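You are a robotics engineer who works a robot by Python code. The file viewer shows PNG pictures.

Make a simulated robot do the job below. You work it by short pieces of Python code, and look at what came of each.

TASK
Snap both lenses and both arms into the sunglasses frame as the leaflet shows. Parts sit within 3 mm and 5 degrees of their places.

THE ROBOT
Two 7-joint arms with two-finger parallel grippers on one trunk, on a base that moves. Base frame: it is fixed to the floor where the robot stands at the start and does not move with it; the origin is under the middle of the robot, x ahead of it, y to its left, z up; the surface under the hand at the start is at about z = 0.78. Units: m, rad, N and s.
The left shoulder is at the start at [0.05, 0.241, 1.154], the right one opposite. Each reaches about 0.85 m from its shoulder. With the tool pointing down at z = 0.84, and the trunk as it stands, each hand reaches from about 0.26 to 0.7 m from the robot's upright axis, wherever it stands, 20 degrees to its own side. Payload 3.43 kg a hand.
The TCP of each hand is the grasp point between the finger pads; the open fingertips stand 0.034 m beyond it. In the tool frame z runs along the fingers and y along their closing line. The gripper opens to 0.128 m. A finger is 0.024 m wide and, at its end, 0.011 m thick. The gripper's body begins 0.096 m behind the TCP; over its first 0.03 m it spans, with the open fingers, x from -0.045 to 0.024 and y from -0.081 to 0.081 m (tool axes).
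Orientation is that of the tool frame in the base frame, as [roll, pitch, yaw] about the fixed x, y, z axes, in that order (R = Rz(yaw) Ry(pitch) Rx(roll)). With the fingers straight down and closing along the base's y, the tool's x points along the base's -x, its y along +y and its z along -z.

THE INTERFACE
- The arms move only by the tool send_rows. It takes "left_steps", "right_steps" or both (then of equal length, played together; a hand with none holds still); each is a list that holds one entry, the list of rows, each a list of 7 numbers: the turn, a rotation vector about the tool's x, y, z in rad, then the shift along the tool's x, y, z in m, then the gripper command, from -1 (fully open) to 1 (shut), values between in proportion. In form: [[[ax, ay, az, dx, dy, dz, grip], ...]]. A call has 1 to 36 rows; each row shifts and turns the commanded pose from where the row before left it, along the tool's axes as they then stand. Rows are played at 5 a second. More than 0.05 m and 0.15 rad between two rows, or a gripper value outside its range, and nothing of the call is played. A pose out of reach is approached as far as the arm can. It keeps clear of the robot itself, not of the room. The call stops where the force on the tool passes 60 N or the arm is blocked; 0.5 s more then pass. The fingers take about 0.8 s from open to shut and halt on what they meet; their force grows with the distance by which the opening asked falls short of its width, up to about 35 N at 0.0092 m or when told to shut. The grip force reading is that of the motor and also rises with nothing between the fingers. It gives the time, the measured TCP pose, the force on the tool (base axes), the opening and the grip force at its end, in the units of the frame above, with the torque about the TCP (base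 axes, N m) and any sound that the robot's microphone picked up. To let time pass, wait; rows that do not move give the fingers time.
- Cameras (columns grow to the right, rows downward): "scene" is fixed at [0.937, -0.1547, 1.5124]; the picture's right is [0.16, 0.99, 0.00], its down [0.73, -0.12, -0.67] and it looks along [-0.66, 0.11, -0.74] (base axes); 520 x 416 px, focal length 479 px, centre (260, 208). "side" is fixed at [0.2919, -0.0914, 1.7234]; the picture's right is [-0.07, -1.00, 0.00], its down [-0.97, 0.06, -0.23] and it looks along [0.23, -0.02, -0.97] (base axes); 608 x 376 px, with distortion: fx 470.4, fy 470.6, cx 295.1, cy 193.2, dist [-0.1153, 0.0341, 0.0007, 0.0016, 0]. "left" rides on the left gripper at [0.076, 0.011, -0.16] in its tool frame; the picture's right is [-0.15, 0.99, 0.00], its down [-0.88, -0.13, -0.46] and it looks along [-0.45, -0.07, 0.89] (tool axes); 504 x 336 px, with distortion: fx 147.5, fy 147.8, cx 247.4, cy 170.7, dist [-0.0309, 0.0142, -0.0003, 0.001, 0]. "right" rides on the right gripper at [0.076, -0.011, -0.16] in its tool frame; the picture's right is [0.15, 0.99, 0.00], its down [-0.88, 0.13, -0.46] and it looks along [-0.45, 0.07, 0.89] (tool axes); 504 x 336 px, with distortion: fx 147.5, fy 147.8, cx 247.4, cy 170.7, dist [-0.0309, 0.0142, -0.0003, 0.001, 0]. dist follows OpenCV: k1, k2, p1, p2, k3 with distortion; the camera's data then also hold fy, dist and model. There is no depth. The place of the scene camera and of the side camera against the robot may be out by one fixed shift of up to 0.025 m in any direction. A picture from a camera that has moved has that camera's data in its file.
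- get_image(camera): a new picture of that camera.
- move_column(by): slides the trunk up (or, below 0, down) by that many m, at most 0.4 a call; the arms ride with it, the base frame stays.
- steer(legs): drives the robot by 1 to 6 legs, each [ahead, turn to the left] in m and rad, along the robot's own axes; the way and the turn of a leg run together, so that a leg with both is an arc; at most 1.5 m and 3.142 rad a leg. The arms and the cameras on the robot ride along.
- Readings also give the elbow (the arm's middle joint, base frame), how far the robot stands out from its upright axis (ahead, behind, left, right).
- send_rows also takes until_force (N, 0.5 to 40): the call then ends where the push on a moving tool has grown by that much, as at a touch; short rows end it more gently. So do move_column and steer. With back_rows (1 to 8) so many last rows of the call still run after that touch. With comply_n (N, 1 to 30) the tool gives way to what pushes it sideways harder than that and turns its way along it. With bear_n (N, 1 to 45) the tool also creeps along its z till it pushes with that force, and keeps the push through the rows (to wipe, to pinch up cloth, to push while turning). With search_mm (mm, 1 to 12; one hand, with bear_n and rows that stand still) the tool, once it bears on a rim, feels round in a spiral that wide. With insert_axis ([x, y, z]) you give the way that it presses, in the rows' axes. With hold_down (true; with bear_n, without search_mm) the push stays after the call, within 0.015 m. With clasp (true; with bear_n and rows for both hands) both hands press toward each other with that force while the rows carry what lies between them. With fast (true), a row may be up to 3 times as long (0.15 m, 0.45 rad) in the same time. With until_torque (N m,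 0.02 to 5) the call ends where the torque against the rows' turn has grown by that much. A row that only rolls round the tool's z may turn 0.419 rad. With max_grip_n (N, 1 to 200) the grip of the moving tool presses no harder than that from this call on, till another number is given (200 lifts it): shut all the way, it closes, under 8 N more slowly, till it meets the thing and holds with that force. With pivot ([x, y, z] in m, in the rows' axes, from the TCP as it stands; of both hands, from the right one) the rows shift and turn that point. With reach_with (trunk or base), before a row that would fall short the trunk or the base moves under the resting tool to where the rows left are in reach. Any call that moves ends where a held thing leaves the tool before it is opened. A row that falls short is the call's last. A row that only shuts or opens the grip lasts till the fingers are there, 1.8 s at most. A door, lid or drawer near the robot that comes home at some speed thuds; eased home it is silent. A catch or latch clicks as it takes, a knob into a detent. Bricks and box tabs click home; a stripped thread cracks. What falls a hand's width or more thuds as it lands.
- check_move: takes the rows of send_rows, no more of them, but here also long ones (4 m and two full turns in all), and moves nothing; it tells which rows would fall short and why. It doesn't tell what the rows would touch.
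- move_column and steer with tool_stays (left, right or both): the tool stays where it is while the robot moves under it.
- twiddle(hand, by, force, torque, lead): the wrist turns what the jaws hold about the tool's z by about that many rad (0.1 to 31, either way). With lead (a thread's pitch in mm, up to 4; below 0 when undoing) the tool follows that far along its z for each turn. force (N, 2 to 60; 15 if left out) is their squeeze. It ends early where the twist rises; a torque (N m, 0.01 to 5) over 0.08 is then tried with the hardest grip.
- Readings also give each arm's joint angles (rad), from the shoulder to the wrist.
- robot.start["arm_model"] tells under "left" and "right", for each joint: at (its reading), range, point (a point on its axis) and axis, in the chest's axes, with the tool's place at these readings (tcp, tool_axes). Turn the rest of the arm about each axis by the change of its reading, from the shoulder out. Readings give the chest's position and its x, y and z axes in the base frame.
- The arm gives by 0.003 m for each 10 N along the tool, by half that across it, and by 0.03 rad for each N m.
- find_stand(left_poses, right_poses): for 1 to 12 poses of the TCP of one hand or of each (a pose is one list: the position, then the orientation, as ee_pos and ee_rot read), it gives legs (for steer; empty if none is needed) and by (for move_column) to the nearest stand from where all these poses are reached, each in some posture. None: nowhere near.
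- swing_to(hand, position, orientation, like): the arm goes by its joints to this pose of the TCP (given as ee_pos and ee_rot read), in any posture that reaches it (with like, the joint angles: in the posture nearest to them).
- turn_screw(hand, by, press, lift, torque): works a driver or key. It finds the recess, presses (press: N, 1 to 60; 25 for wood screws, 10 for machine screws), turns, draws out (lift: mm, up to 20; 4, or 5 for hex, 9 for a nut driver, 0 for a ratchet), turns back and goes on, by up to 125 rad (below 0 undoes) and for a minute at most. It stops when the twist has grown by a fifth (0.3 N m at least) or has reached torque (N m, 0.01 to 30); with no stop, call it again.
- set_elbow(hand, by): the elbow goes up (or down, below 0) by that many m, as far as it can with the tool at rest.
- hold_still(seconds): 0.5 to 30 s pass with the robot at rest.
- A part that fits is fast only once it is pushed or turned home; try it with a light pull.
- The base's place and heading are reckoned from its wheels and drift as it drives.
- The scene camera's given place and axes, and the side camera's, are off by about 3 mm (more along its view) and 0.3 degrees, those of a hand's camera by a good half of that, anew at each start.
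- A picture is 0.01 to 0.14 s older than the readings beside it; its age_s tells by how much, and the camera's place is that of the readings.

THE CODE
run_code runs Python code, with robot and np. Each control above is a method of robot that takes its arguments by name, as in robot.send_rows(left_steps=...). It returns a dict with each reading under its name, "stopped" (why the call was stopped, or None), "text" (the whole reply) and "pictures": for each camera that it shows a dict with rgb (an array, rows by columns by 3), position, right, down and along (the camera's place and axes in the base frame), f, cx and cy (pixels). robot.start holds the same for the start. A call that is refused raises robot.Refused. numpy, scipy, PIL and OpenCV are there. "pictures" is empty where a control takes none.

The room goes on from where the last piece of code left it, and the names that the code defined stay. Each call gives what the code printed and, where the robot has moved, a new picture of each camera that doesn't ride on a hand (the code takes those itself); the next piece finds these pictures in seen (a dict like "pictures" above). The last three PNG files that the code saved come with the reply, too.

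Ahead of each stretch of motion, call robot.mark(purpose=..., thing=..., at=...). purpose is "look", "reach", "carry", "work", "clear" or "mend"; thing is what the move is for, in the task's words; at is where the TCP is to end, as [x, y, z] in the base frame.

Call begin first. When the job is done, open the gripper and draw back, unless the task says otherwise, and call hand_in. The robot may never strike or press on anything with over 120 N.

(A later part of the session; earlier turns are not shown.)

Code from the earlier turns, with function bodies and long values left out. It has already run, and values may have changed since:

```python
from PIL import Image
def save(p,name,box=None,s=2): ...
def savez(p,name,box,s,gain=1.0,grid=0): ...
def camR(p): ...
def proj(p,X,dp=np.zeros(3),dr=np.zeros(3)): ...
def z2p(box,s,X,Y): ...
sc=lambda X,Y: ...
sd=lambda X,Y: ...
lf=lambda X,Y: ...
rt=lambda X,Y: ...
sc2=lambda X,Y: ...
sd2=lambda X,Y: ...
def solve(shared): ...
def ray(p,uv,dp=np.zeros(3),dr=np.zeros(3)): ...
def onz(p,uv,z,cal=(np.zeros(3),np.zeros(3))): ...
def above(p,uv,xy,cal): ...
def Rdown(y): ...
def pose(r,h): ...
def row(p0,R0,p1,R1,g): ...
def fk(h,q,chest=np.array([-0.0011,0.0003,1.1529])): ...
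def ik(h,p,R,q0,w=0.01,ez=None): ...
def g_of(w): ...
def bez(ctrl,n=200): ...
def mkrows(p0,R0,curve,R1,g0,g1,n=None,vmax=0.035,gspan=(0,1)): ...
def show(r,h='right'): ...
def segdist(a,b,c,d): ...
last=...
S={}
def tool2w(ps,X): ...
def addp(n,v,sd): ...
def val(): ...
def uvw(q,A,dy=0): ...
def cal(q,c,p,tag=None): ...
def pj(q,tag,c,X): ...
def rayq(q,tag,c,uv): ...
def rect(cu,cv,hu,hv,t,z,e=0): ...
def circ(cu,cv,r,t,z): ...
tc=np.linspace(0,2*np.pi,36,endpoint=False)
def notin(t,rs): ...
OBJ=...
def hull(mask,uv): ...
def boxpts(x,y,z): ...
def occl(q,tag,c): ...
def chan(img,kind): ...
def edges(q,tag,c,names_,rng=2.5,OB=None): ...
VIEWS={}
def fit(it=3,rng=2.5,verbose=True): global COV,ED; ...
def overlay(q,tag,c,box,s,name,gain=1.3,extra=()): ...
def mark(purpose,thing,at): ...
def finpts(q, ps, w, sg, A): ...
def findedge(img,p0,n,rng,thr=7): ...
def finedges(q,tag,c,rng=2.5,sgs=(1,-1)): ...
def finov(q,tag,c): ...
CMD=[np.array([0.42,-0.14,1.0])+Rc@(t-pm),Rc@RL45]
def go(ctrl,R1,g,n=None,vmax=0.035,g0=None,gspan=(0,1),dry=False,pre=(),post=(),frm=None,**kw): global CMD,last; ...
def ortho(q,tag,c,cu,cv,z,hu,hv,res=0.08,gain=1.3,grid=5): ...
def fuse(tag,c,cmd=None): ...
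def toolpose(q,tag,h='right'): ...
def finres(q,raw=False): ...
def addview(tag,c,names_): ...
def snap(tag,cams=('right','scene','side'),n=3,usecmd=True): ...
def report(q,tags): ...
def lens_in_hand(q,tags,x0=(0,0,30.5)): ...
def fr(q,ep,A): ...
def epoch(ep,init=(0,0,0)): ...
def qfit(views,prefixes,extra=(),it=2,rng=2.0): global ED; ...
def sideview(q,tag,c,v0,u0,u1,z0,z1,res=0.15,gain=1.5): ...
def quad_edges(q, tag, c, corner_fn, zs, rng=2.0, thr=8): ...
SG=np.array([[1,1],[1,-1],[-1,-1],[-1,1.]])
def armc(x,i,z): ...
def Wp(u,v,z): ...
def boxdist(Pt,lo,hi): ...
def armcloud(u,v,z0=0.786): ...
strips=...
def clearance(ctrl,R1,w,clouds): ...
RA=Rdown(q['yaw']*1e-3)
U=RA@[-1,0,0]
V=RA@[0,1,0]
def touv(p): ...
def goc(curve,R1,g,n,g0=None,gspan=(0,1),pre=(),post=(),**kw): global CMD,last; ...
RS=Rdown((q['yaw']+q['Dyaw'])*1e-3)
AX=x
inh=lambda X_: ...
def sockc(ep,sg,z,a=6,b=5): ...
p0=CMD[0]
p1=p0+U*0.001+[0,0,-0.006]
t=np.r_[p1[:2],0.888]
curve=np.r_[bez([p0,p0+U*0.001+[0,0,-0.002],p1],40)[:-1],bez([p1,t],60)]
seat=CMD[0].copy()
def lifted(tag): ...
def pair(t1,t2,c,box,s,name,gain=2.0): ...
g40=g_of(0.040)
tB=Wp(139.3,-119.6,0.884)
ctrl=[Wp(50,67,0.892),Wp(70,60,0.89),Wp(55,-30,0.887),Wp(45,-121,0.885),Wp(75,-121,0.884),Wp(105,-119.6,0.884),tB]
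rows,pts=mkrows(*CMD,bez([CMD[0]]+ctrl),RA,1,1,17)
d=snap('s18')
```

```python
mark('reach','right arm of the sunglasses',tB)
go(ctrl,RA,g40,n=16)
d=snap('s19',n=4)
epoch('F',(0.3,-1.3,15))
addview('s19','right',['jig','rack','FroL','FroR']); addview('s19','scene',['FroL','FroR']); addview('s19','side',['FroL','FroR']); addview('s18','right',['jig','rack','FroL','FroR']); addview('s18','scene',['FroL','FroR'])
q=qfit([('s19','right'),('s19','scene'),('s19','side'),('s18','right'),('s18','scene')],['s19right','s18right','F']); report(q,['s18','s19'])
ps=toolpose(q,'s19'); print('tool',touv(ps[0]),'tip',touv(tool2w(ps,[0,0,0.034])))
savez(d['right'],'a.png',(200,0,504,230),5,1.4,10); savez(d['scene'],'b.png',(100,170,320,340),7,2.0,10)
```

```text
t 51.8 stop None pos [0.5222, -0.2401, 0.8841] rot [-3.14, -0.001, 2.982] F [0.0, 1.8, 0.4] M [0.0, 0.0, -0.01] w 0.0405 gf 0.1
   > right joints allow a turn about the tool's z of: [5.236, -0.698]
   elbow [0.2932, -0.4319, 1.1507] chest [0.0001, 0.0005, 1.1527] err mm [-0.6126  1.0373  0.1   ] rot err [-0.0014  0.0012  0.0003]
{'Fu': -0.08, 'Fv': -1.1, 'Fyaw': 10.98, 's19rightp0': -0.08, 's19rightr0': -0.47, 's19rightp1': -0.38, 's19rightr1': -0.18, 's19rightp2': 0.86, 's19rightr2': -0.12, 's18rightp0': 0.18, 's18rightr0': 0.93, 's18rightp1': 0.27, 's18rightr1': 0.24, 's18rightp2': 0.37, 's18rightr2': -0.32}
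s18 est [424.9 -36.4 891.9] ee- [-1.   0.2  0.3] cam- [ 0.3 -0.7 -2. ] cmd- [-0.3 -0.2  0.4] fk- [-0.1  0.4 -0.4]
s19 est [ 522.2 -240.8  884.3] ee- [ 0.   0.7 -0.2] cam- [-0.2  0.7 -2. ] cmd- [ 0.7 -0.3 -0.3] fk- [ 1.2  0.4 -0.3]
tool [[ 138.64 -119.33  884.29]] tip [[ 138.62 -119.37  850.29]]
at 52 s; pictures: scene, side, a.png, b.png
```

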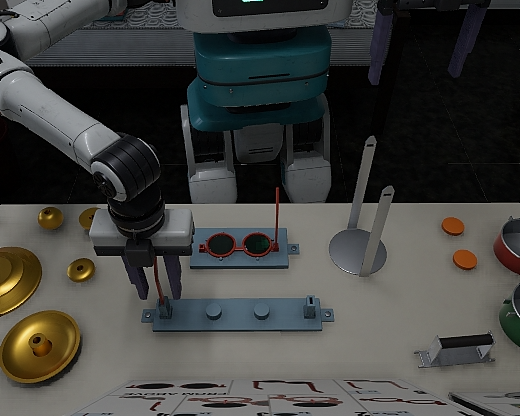

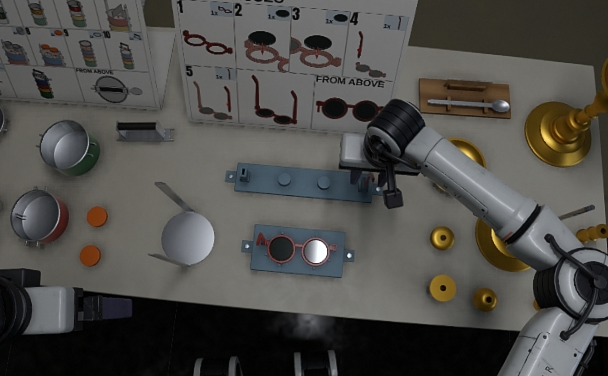

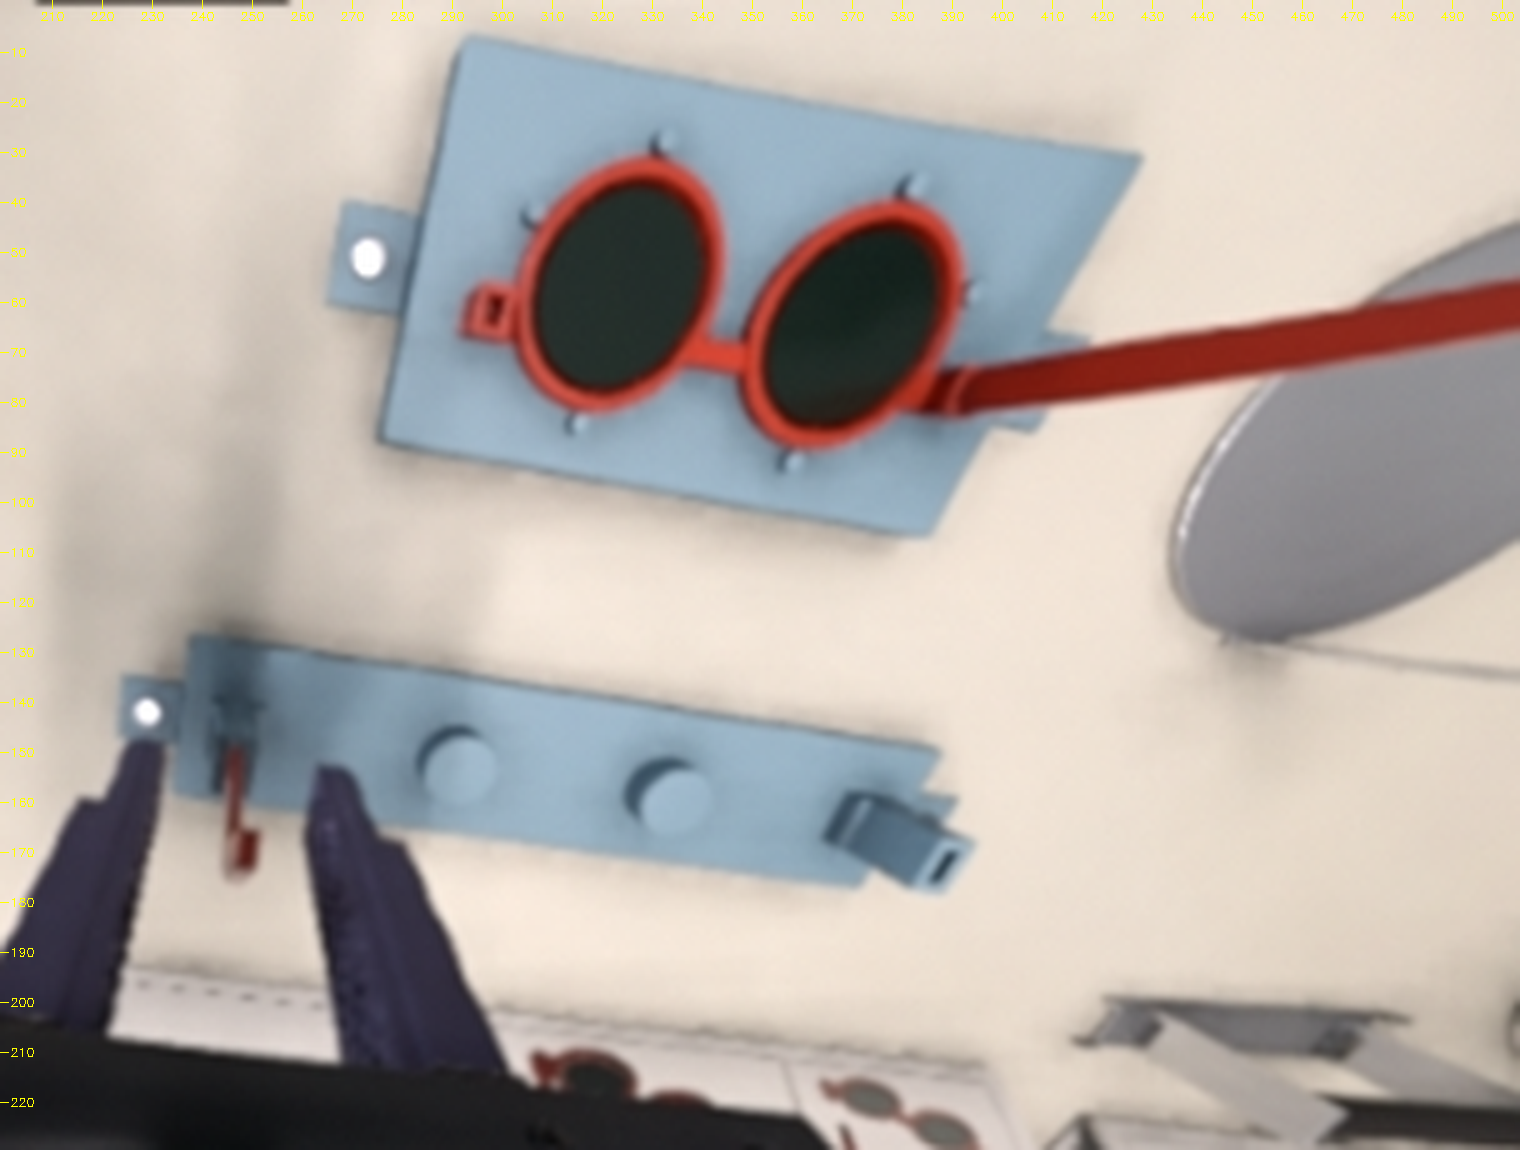

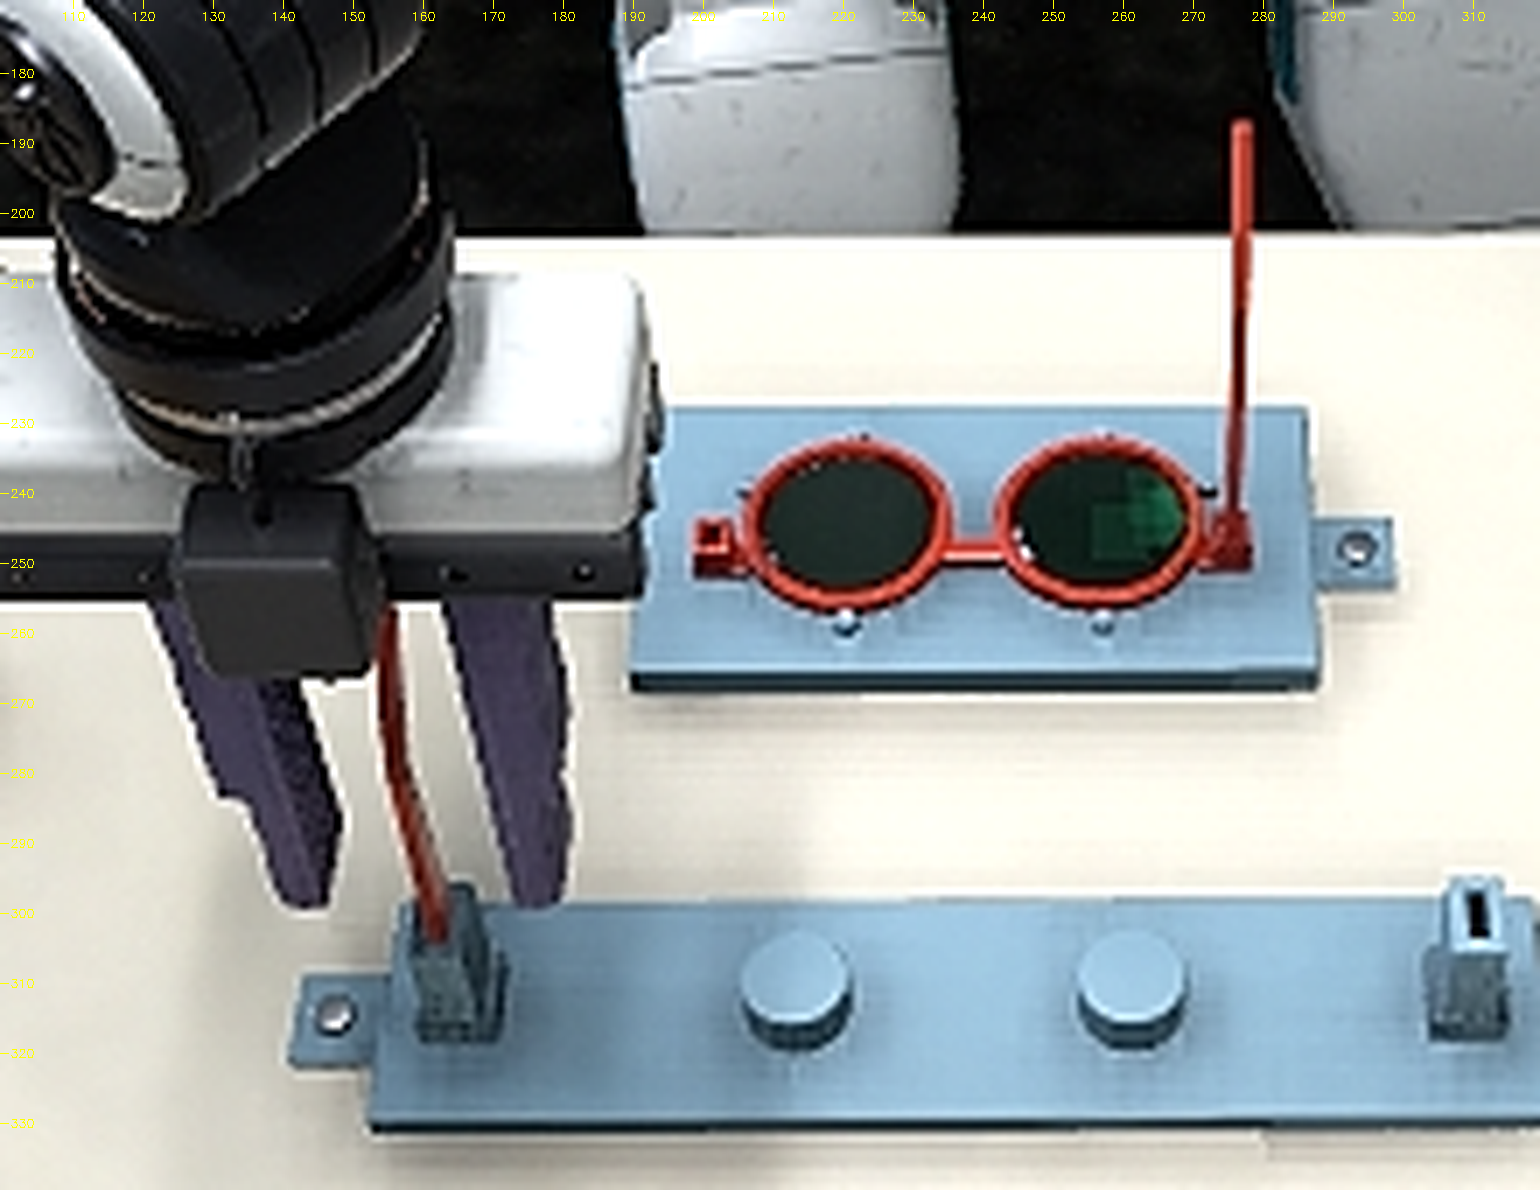

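```python
t=CMD[0]-V*0.0002
mark('reach','right arm of the sunglasses',t)
go([t],RA,1.0,n=1,post=[1])
if 0.002<last['right_gripper_width']<0.005:
    d=snap('s20'); addview('s20','right',['jig','rack','FroL','FroR']); q=qfit([('s20','right')],['s20right'])
    ps=toolpose(q,'s20'); pegR=(armc(AX,1,5).mean(0)-ps[0])@ps[1]; print('peg in hand',pegR*1e3)
    SK=fr(q,'F',[10.1,-67.7,q['jz']+12])[0]; print(touv(SK))
    RS=Rdown((q['yaw']+q['Fyaw'])*1e-3)
    t=np.r_[(SK-RS@[pegR[0],0,0])[:2],0.9105]; p0=CMD[0]; p1=p0+[0,0,0.046]
    curve=np.r_[bez([p0,p1],40)[:-1],bez([p1,p1+[0,0,0.025],t+[0,0,0.045],t])]
    mark('carry','right arm of the sunglasses',t)
    goc(curve,RS,1.0,16)
    d=snap('s21',n=5); addview('s21','right',['jig','rack','FroL','FroR']); q=qfit([('s21','right')],['s21right']); report(q,['s20','s21'])
    p21=toolpose(q,'s21'); pegR[1]=0; print('peg',touv(tool2w(p21,pegR)),'socket',touv(SK))
    pegc=tool2w(p21,pegR+np.c_[SG*[0.003,0.0017],np.zeros(4)])
    overlay(q,'s21','scene',(184,220,214,256),28,'a.png',2.2,[pegc,sockc('F',-1,12),sockc('F',-1,0),sockc('F',-1,12,3.5,2.5)])
    savez(d['right'],'b.png',(215,115,285,185),15,1.8,5)
    a=sideview(q,'s19','right',66.7,-20,30,5,120,0.15); b=ortho(q,'s19','right',10,-68,q['jz']+12,12,12,0.035,1.4,2)
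    im=np.zeros((max(a.shape[0],b.shape[0]),a.shape[1]+b.shape[1],3),np.uint8); im[:a.shape[0],:a.shape[1]]=a; im[:b.shape[0],a.shape[1]:]=b; Image.fromarray(im).save('c.png')
```

```text
t 53.0 stop None pos [0.5221, -0.2401, 0.8841] rot [-3.138, 0.001, 2.982] F [0.4, -1.4, 0.2] M [-0.07, -0.04, 0.01] w 0.0031 gf 36.0
   > right joints allow a turn about the tool's z of: [5.236, -0.698]
   elbow [0.2932, -0.4319, 1.1507] chest [0.0001, 0.0005, 1.1527] err mm [-0.6808  1.2348  0.1   ] rot err [-0.0037 -0.0004  0.0003]
{'s20rightp0': 0.07, 's20rightr0': -0.27, 's20rightp1': -0.29, 's20rightr1': -0.19, 's20rightp2': 0.85, 's20rightr2': -0.45}
peg in hand [-0.3482  0.1691 97.6758]
[[ 10.78 -68.68 804.26]]
t 56.5 stop None pos [0.403, -0.1688, 0.9111] rot [-3.138, -0.004, 2.988] F [0.1, -0.2, -0.4] M [0.04, -0.05, -0.03] w 0.0031 gf 34.9
   > right joints allow a turn about the tool's z of: [4.712, -1.222]
   chest [0.0001, 0.0005, 1.1532] err mm [-0.654   1.5917  0.6   ] rot err [-0.0029  0.0045 -0.005 ]
{'s21rightp0': -0.34, 's21rightr0': -0.64, 's21rightp1': 0.0, 's21rightr1': 0.11, 's21rightp2': -0.35, 's21rightr2': -0.07}
s20 est [ 522.3 -240.8  884.3] ee- [-0.2  0.7 -0.2] cam- [-0.4  0.5 -2. ] cmd- [ 0.5 -0.5 -0.3] fk- [ 0.3  0.5 -0.9]
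s21 est [ 403.6 -169.3  910.2] ee- [-0.6  0.5  0.9] cam- [ 1.9  0.6 -0. ] cmd- [ 0.1 -1.1  0.3] fk- [-0.   0.2 -0.5]
peg [[ 10.53 -67.98 812.53]] socket [[ 10.78 -68.68 804.26]]
at 57 s; pictures: scene, side, a.png, b.png, c.png
```

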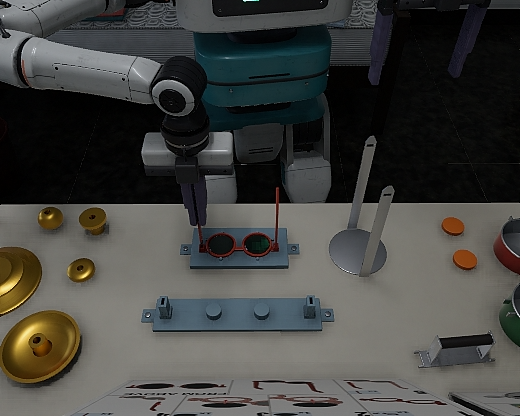

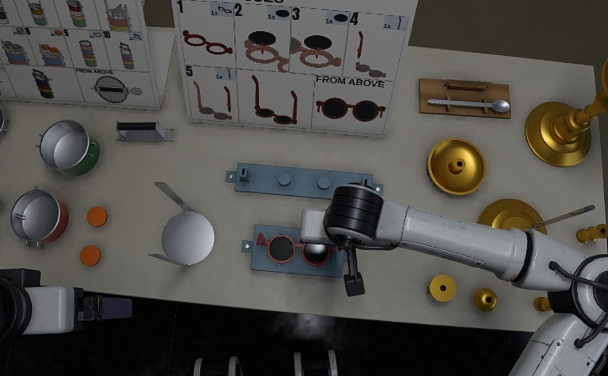

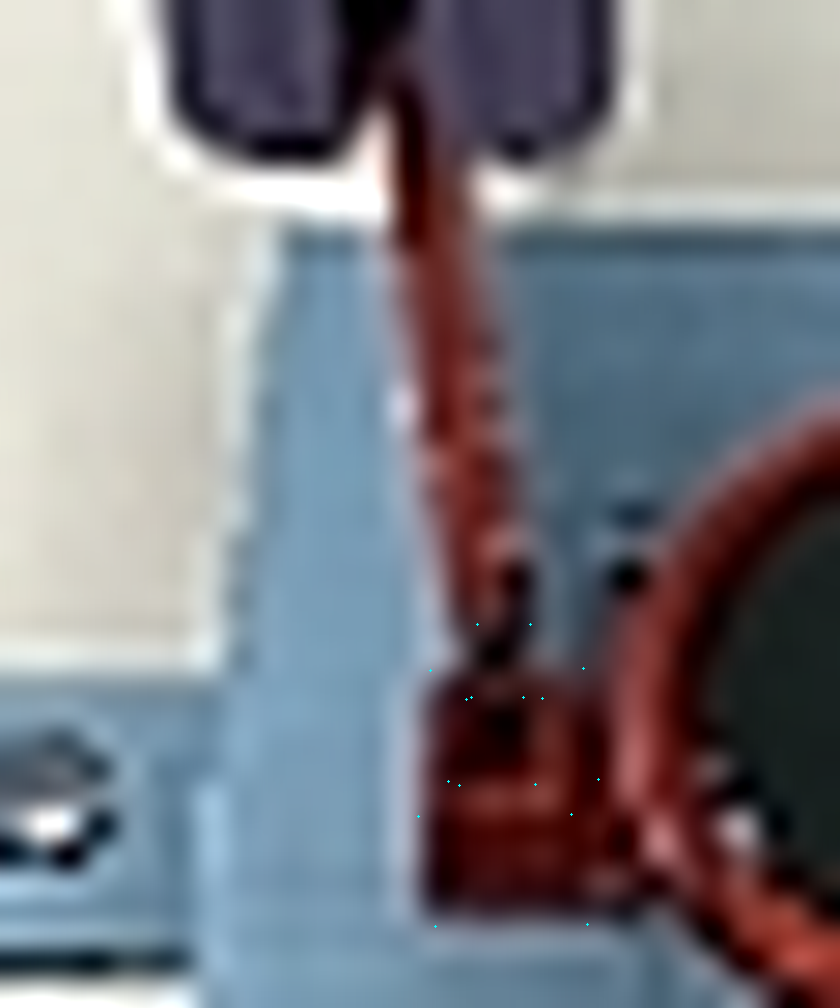

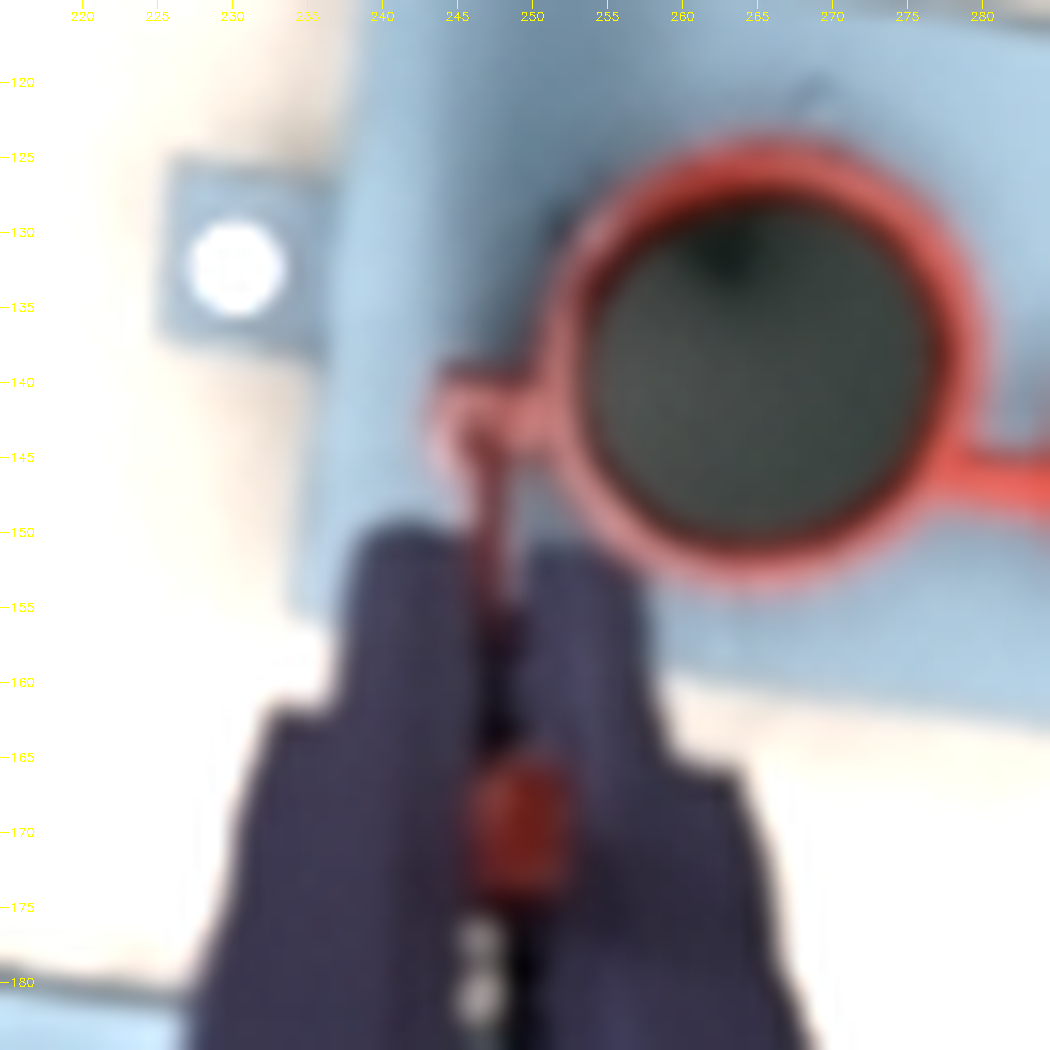

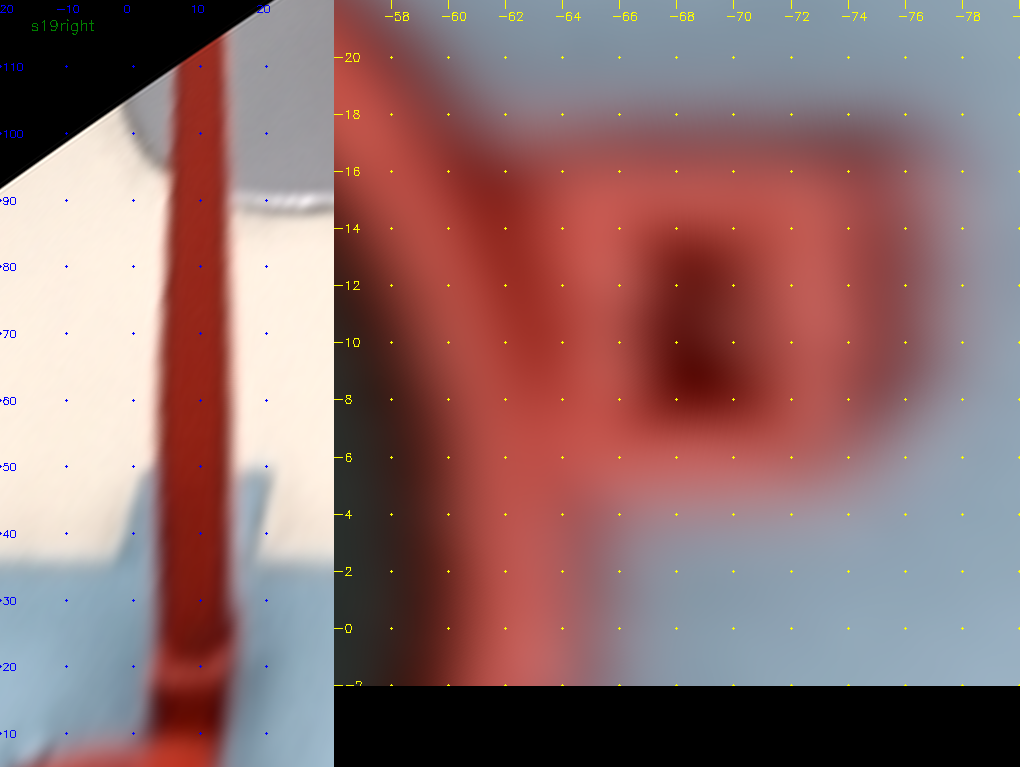

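```python
cor=U*0.0001-V*0.0007
p0=CMD[0]; p1=p0+cor+[0,0,-0.005]; t=np.r_[p1[:2],0.888]
curve=np.r_[bez([p0,p0+cor+[0,0,-0.0015],p1],40)[:-1],bez([p1,t],60)]
mark('carry','right arm of the sunglasses',t)
goc(curve,RS,1.0,13,until_force=4)
d=snap('s22',n=4,usecmd=False)
savez(d['right'],'a.png',(215,115,285,185),15,1.8,5); savez(d['scene'],'b.png',(175,200,230,260),18,2.2,5)
print(touv(d['fk']),touv(d['pose'][0]))
```

```text
t 59.4 stop stopped in row 12 (right hand): the force on the tool changed by as much as was asked; the commanded pose now lies on the row's line, as far along as the tool got pos [0.4036, -0.171, 0.8922] rot [-3.139, -0.004, 2.991] F [-0.2, -0.5, 0.9] M [0.05, 0.21, 0.06] w 0.0031 gf 34.9
   > right joints allow a turn about the tool's z of: [4.712, -1.222]
   > heard: snap
   > stopped in row 12 (right hand): the force on the tool changed by as much as was asked; the commanded pose now lies on the row's line, as far along as the tool got
   chest [-0.0001, 0.0005, 1.1532] err mm [-0.0412  0.0986  4.2   ] rot err [-0.002   0.0043 -0.002 ]
[[ 10.04 -68.15 891.58]] [[ 10.54 -68.9  892.07]]
at 59 s; pictures: scene, side, a.png, b.png
```

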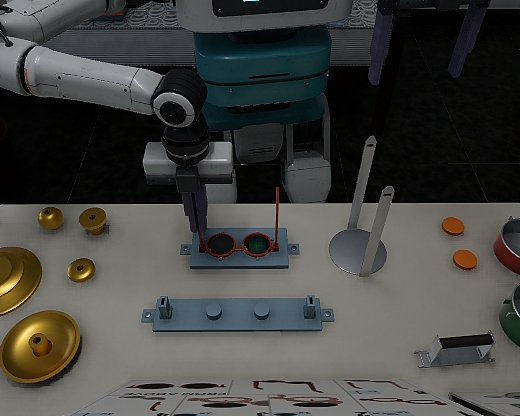

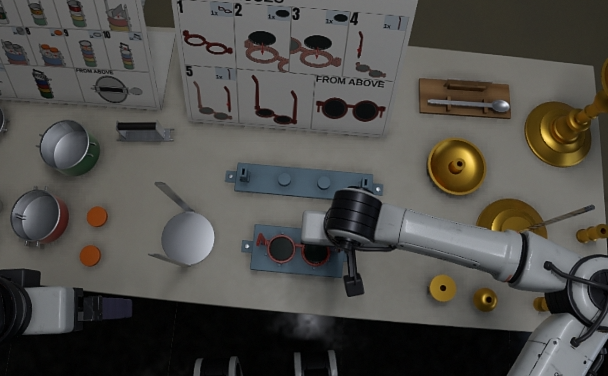

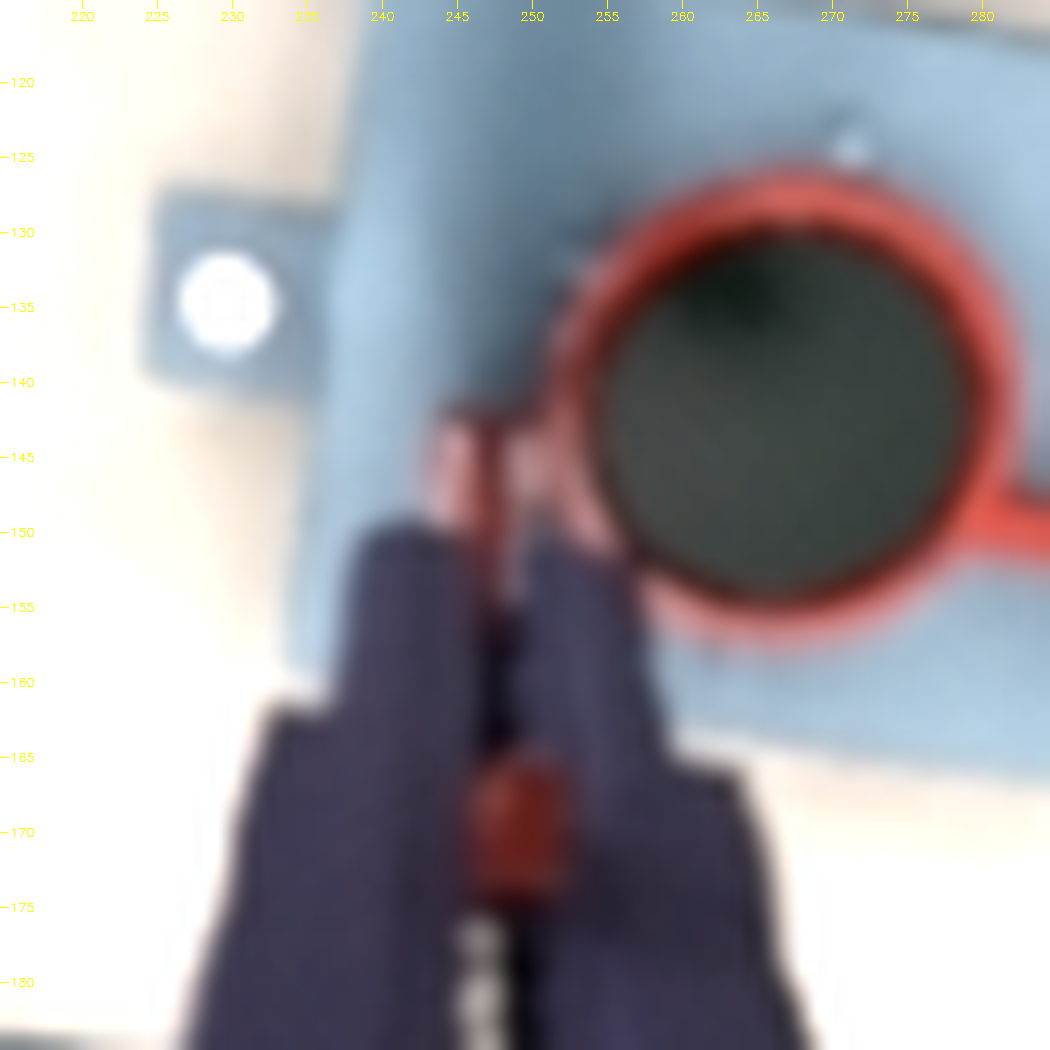

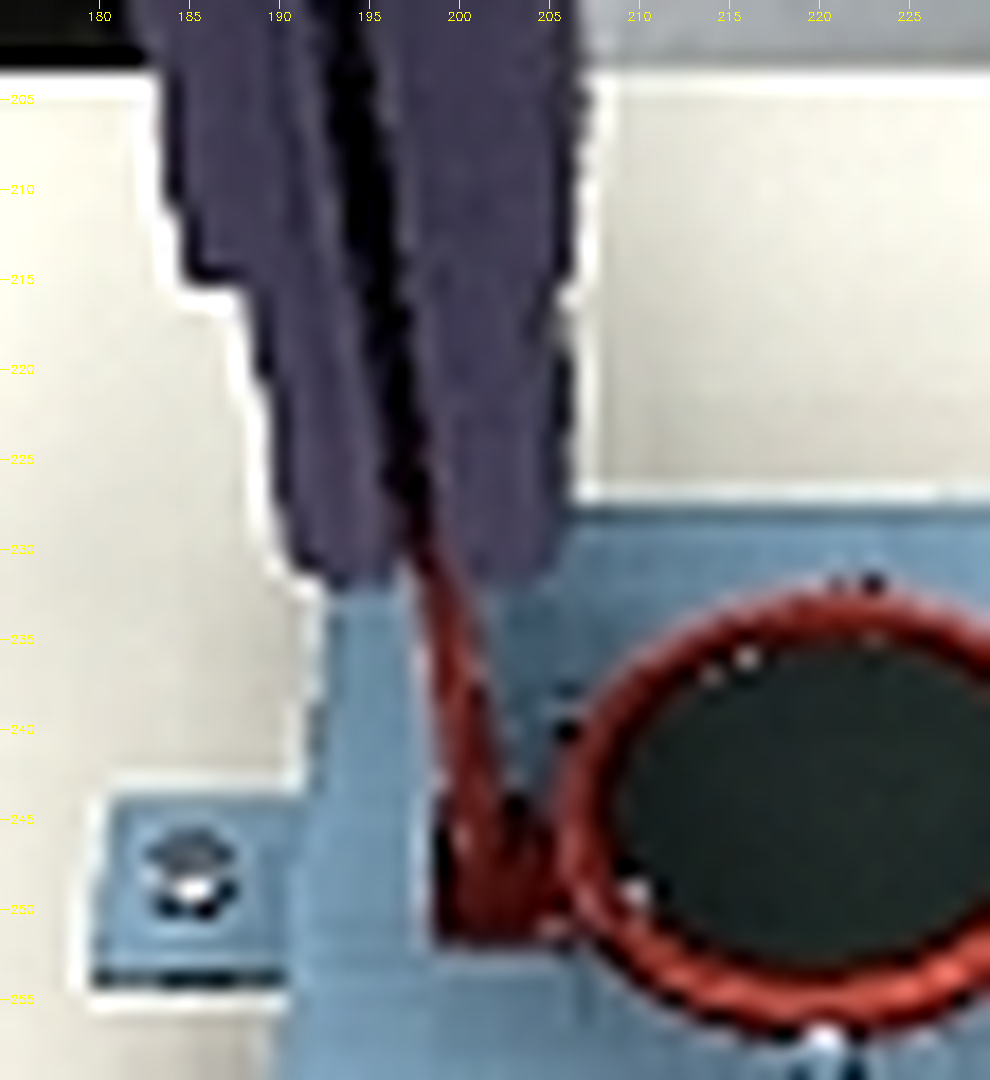

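```python
CMD[0]=np.r_[CMD[0][:2],0.8922]; seat=CMD[0].copy()
mark('work','right arm of the sunglasses',seat-[0,0,0.0035])
go([seat-[0,0,0.0035]],RS,1.0,n=3); d=snap('s23',n=4,usecmd=False); print(touv(d['fk']))
mark('work','right arm of the sunglasses',seat+[0,0,0.003])
go([seat+[0,0,0.003]],RS,1.0,n=3)
d=snap('s24',n=4); print(touv(d['fk']),touv(d['pose'][0]))
q=lifted('s23'); q=lifted('s24')
pair('s23','s24','scene',(185,180,295,265),7,'a.png')
for t_ in('s21','s23','s24'):
    a=S[t_]['scene']['rgb'][182:196,274:281]; r=(a[...,0]-a[...,2]).sum(1); print(t_,'left arm tip row',196-r.sum()/r[-4:].mean())
```

```text
t 60.1 stop None pos [0.4036, -0.1715, 0.892] rot [3.138, -0.002, 2.99] F [-1.8, -0.7, 7.3] M [0.17, 0.23, 0.07] w 0.0031 gf 34.6
   > right joints allow a turn about the tool's z of: [4.712, -1.222]
   elbow [0.2876, -0.4481, 1.1573] chest [-0.0004, 0.0007, 1.1533] err mm [-0.0412 -0.4014  3.3   ] rot err [ 0.0039  0.0014 -0.003 ]
[[  9.76 -69.29 890.99]]
t 61.0 stop None pos [0.4023, -0.1707, 0.8952] rot [-3.139, -0.001, 2.988] F [-0.7, 0.8, -0.7] M [0.0, 0.07, -0.03] w 0.0031 gf 34.8
   > right joints allow a turn about the tool's z of: [4.712, -1.222]
   elbow [0.2851, -0.4434, 1.1573] chest [0.0001, 0.0005, 1.1532] err mm [-1.3412  0.3986  0.    ] rot err [-0.0024  0.0014 -0.005 ]
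[[ 10.28 -68.86 894.58]] [[  9.8  -69.01 894.57]]
{'Es23_u': 0.5, 'Es23_v': -1.23, 'Es23_yaw': 9.17, 'Es23_z': 1.26, 'Es23_roll': 0.39, 's23rightp0': -0.21, 's23rightr0': -0.91, 's23rightp1': 0.5, 's23rightr1': -0.62, 's23rightp2': -0.24, 's23rightr2': -0.29}
{'Es24_u': 0.73, 'Es24_v': -1.29, 'Es24_yaw': 6.61, 'Es24_z': 3.48, 'Es24_roll': -4.27, 's24rightp0': 0.54, 's24rightr0': 0.81, 's24rightp1': 0.15, 's24rightr1': -0.37, 's24rightp2': 0.04, 's24rightr2': -0.47}
s21 left arm tip row 187.33876
s23 left arm tip row 186.60896
s24 left arm tip row 185.2648
at 61 s; pictures: scene, side, a.png
```

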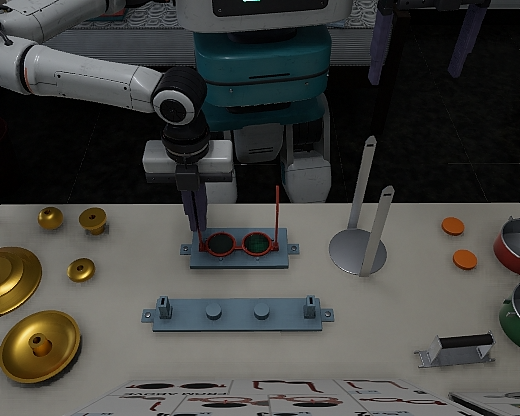

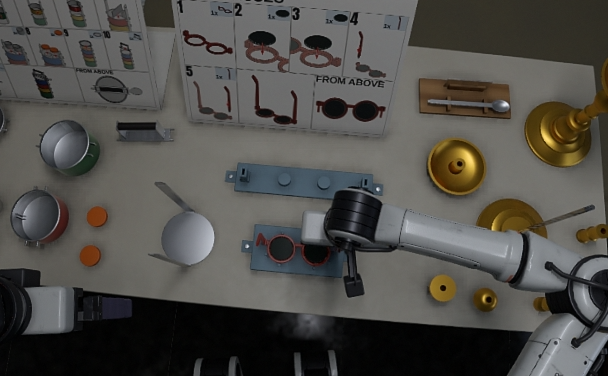

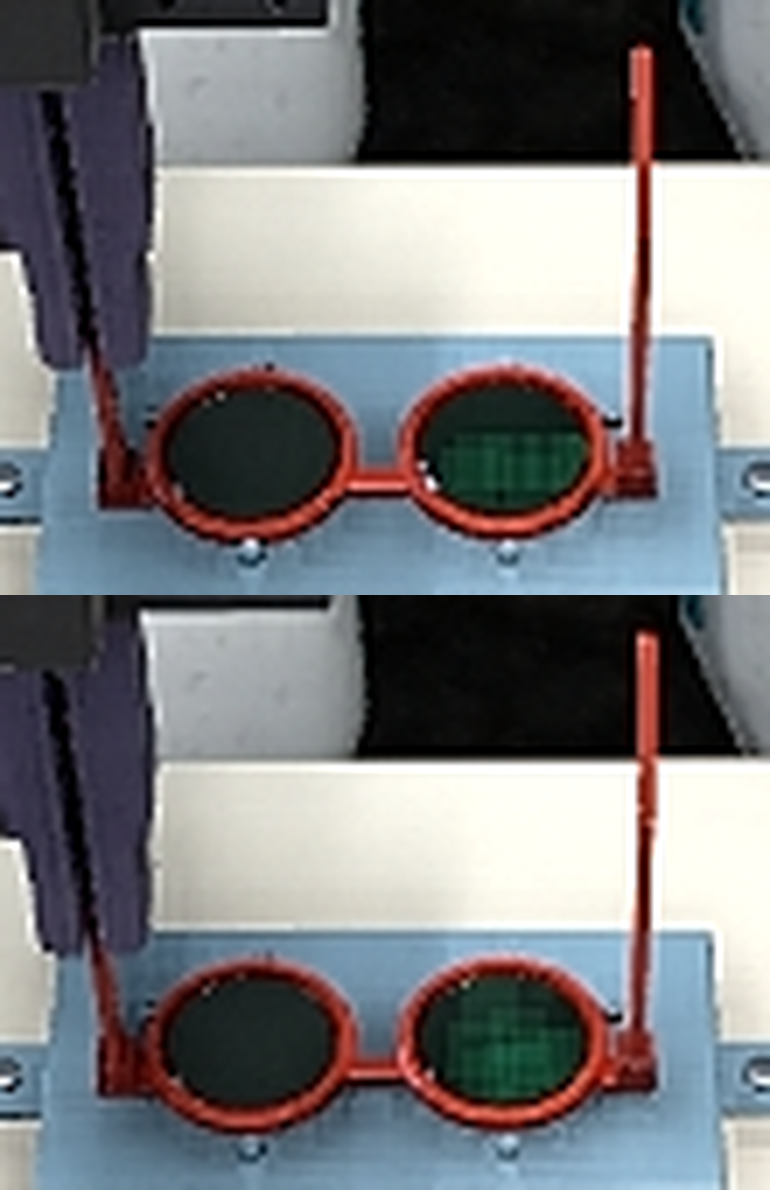

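```python
tE=np.array([0.36,-0.23,1.04])
mark('clear','right arm of the sunglasses',tE)
g60=g_of(0.060)
go([seat-[0,0,0.0004]],RS,1.0,n=2,post=[g60])
ctrl=[CMD[0]+[0,0,0.08],CMD[0]+[0,0,0.14],tE]
clearance(ctrl,RS,0.060,{'armR':armcloud(10.7,-68.8,0.794),'armL':armcloud(9,66.7,0.794)})
if last['right_gripper_width']>0.055:
    go(ctrl,RS,-1.0,g0=g60,gspan=(0.3,1),n=11)
    d=snap('s25',('right','scene','side','left'),n=4)
    savez(d['scene'],'a.png',(170,175,310,275),10,2.0,10); savez(d['side'],'b.png',(235,215,365,285),10,1.5,10); savez(d['right'],'c.png',(230,100,350,190),10,1.3,10)
```

```text
t 62.3 stop None pos [0.4033, -0.1717, 0.892] rot [-3.142, -0.002, 2.989] F [-0.5, 0.3, 0.4] M [-0.02, 0.0, 0.03] w 0.0602 gf 0.0
   > right joints allow a turn about the tool's z of: [4.712, -1.222]
   elbow [0.2836, -0.4458, 1.1557] chest [0.0001, 0.0005, 1.1532] err mm [-0.3412 -0.6014  0.2   ] rot err [ 0.0007  0.0019 -0.004 ]
armR fingers/body/camera mm [26.4 50.8 94.8]
armL fingers/body/camera mm [ 89.1  84.4 150.1]
top z 1.04 len 0.18663977448398336
t 64.8 stop None pos [0.3593, -0.2307, 1.0409] rot [3.14, 0.001, 2.989] F [0.9, 0.0, -0.4] M [-0.01, 0.0, -0.02] w 0.1276 gf 0.0
   > right joints allow a turn about the tool's z of: [4.887, -1.222]
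   elbow [0.2233, -0.4927, 1.2081] chest [0.0001, 0.0005, 1.153] err mm [-0.7 -0.7  0.9] rot err [ 0.0014 -0.0012 -0.004 ]
at 65 s; pictures: scene, side, a.png, b.png, c.png
```

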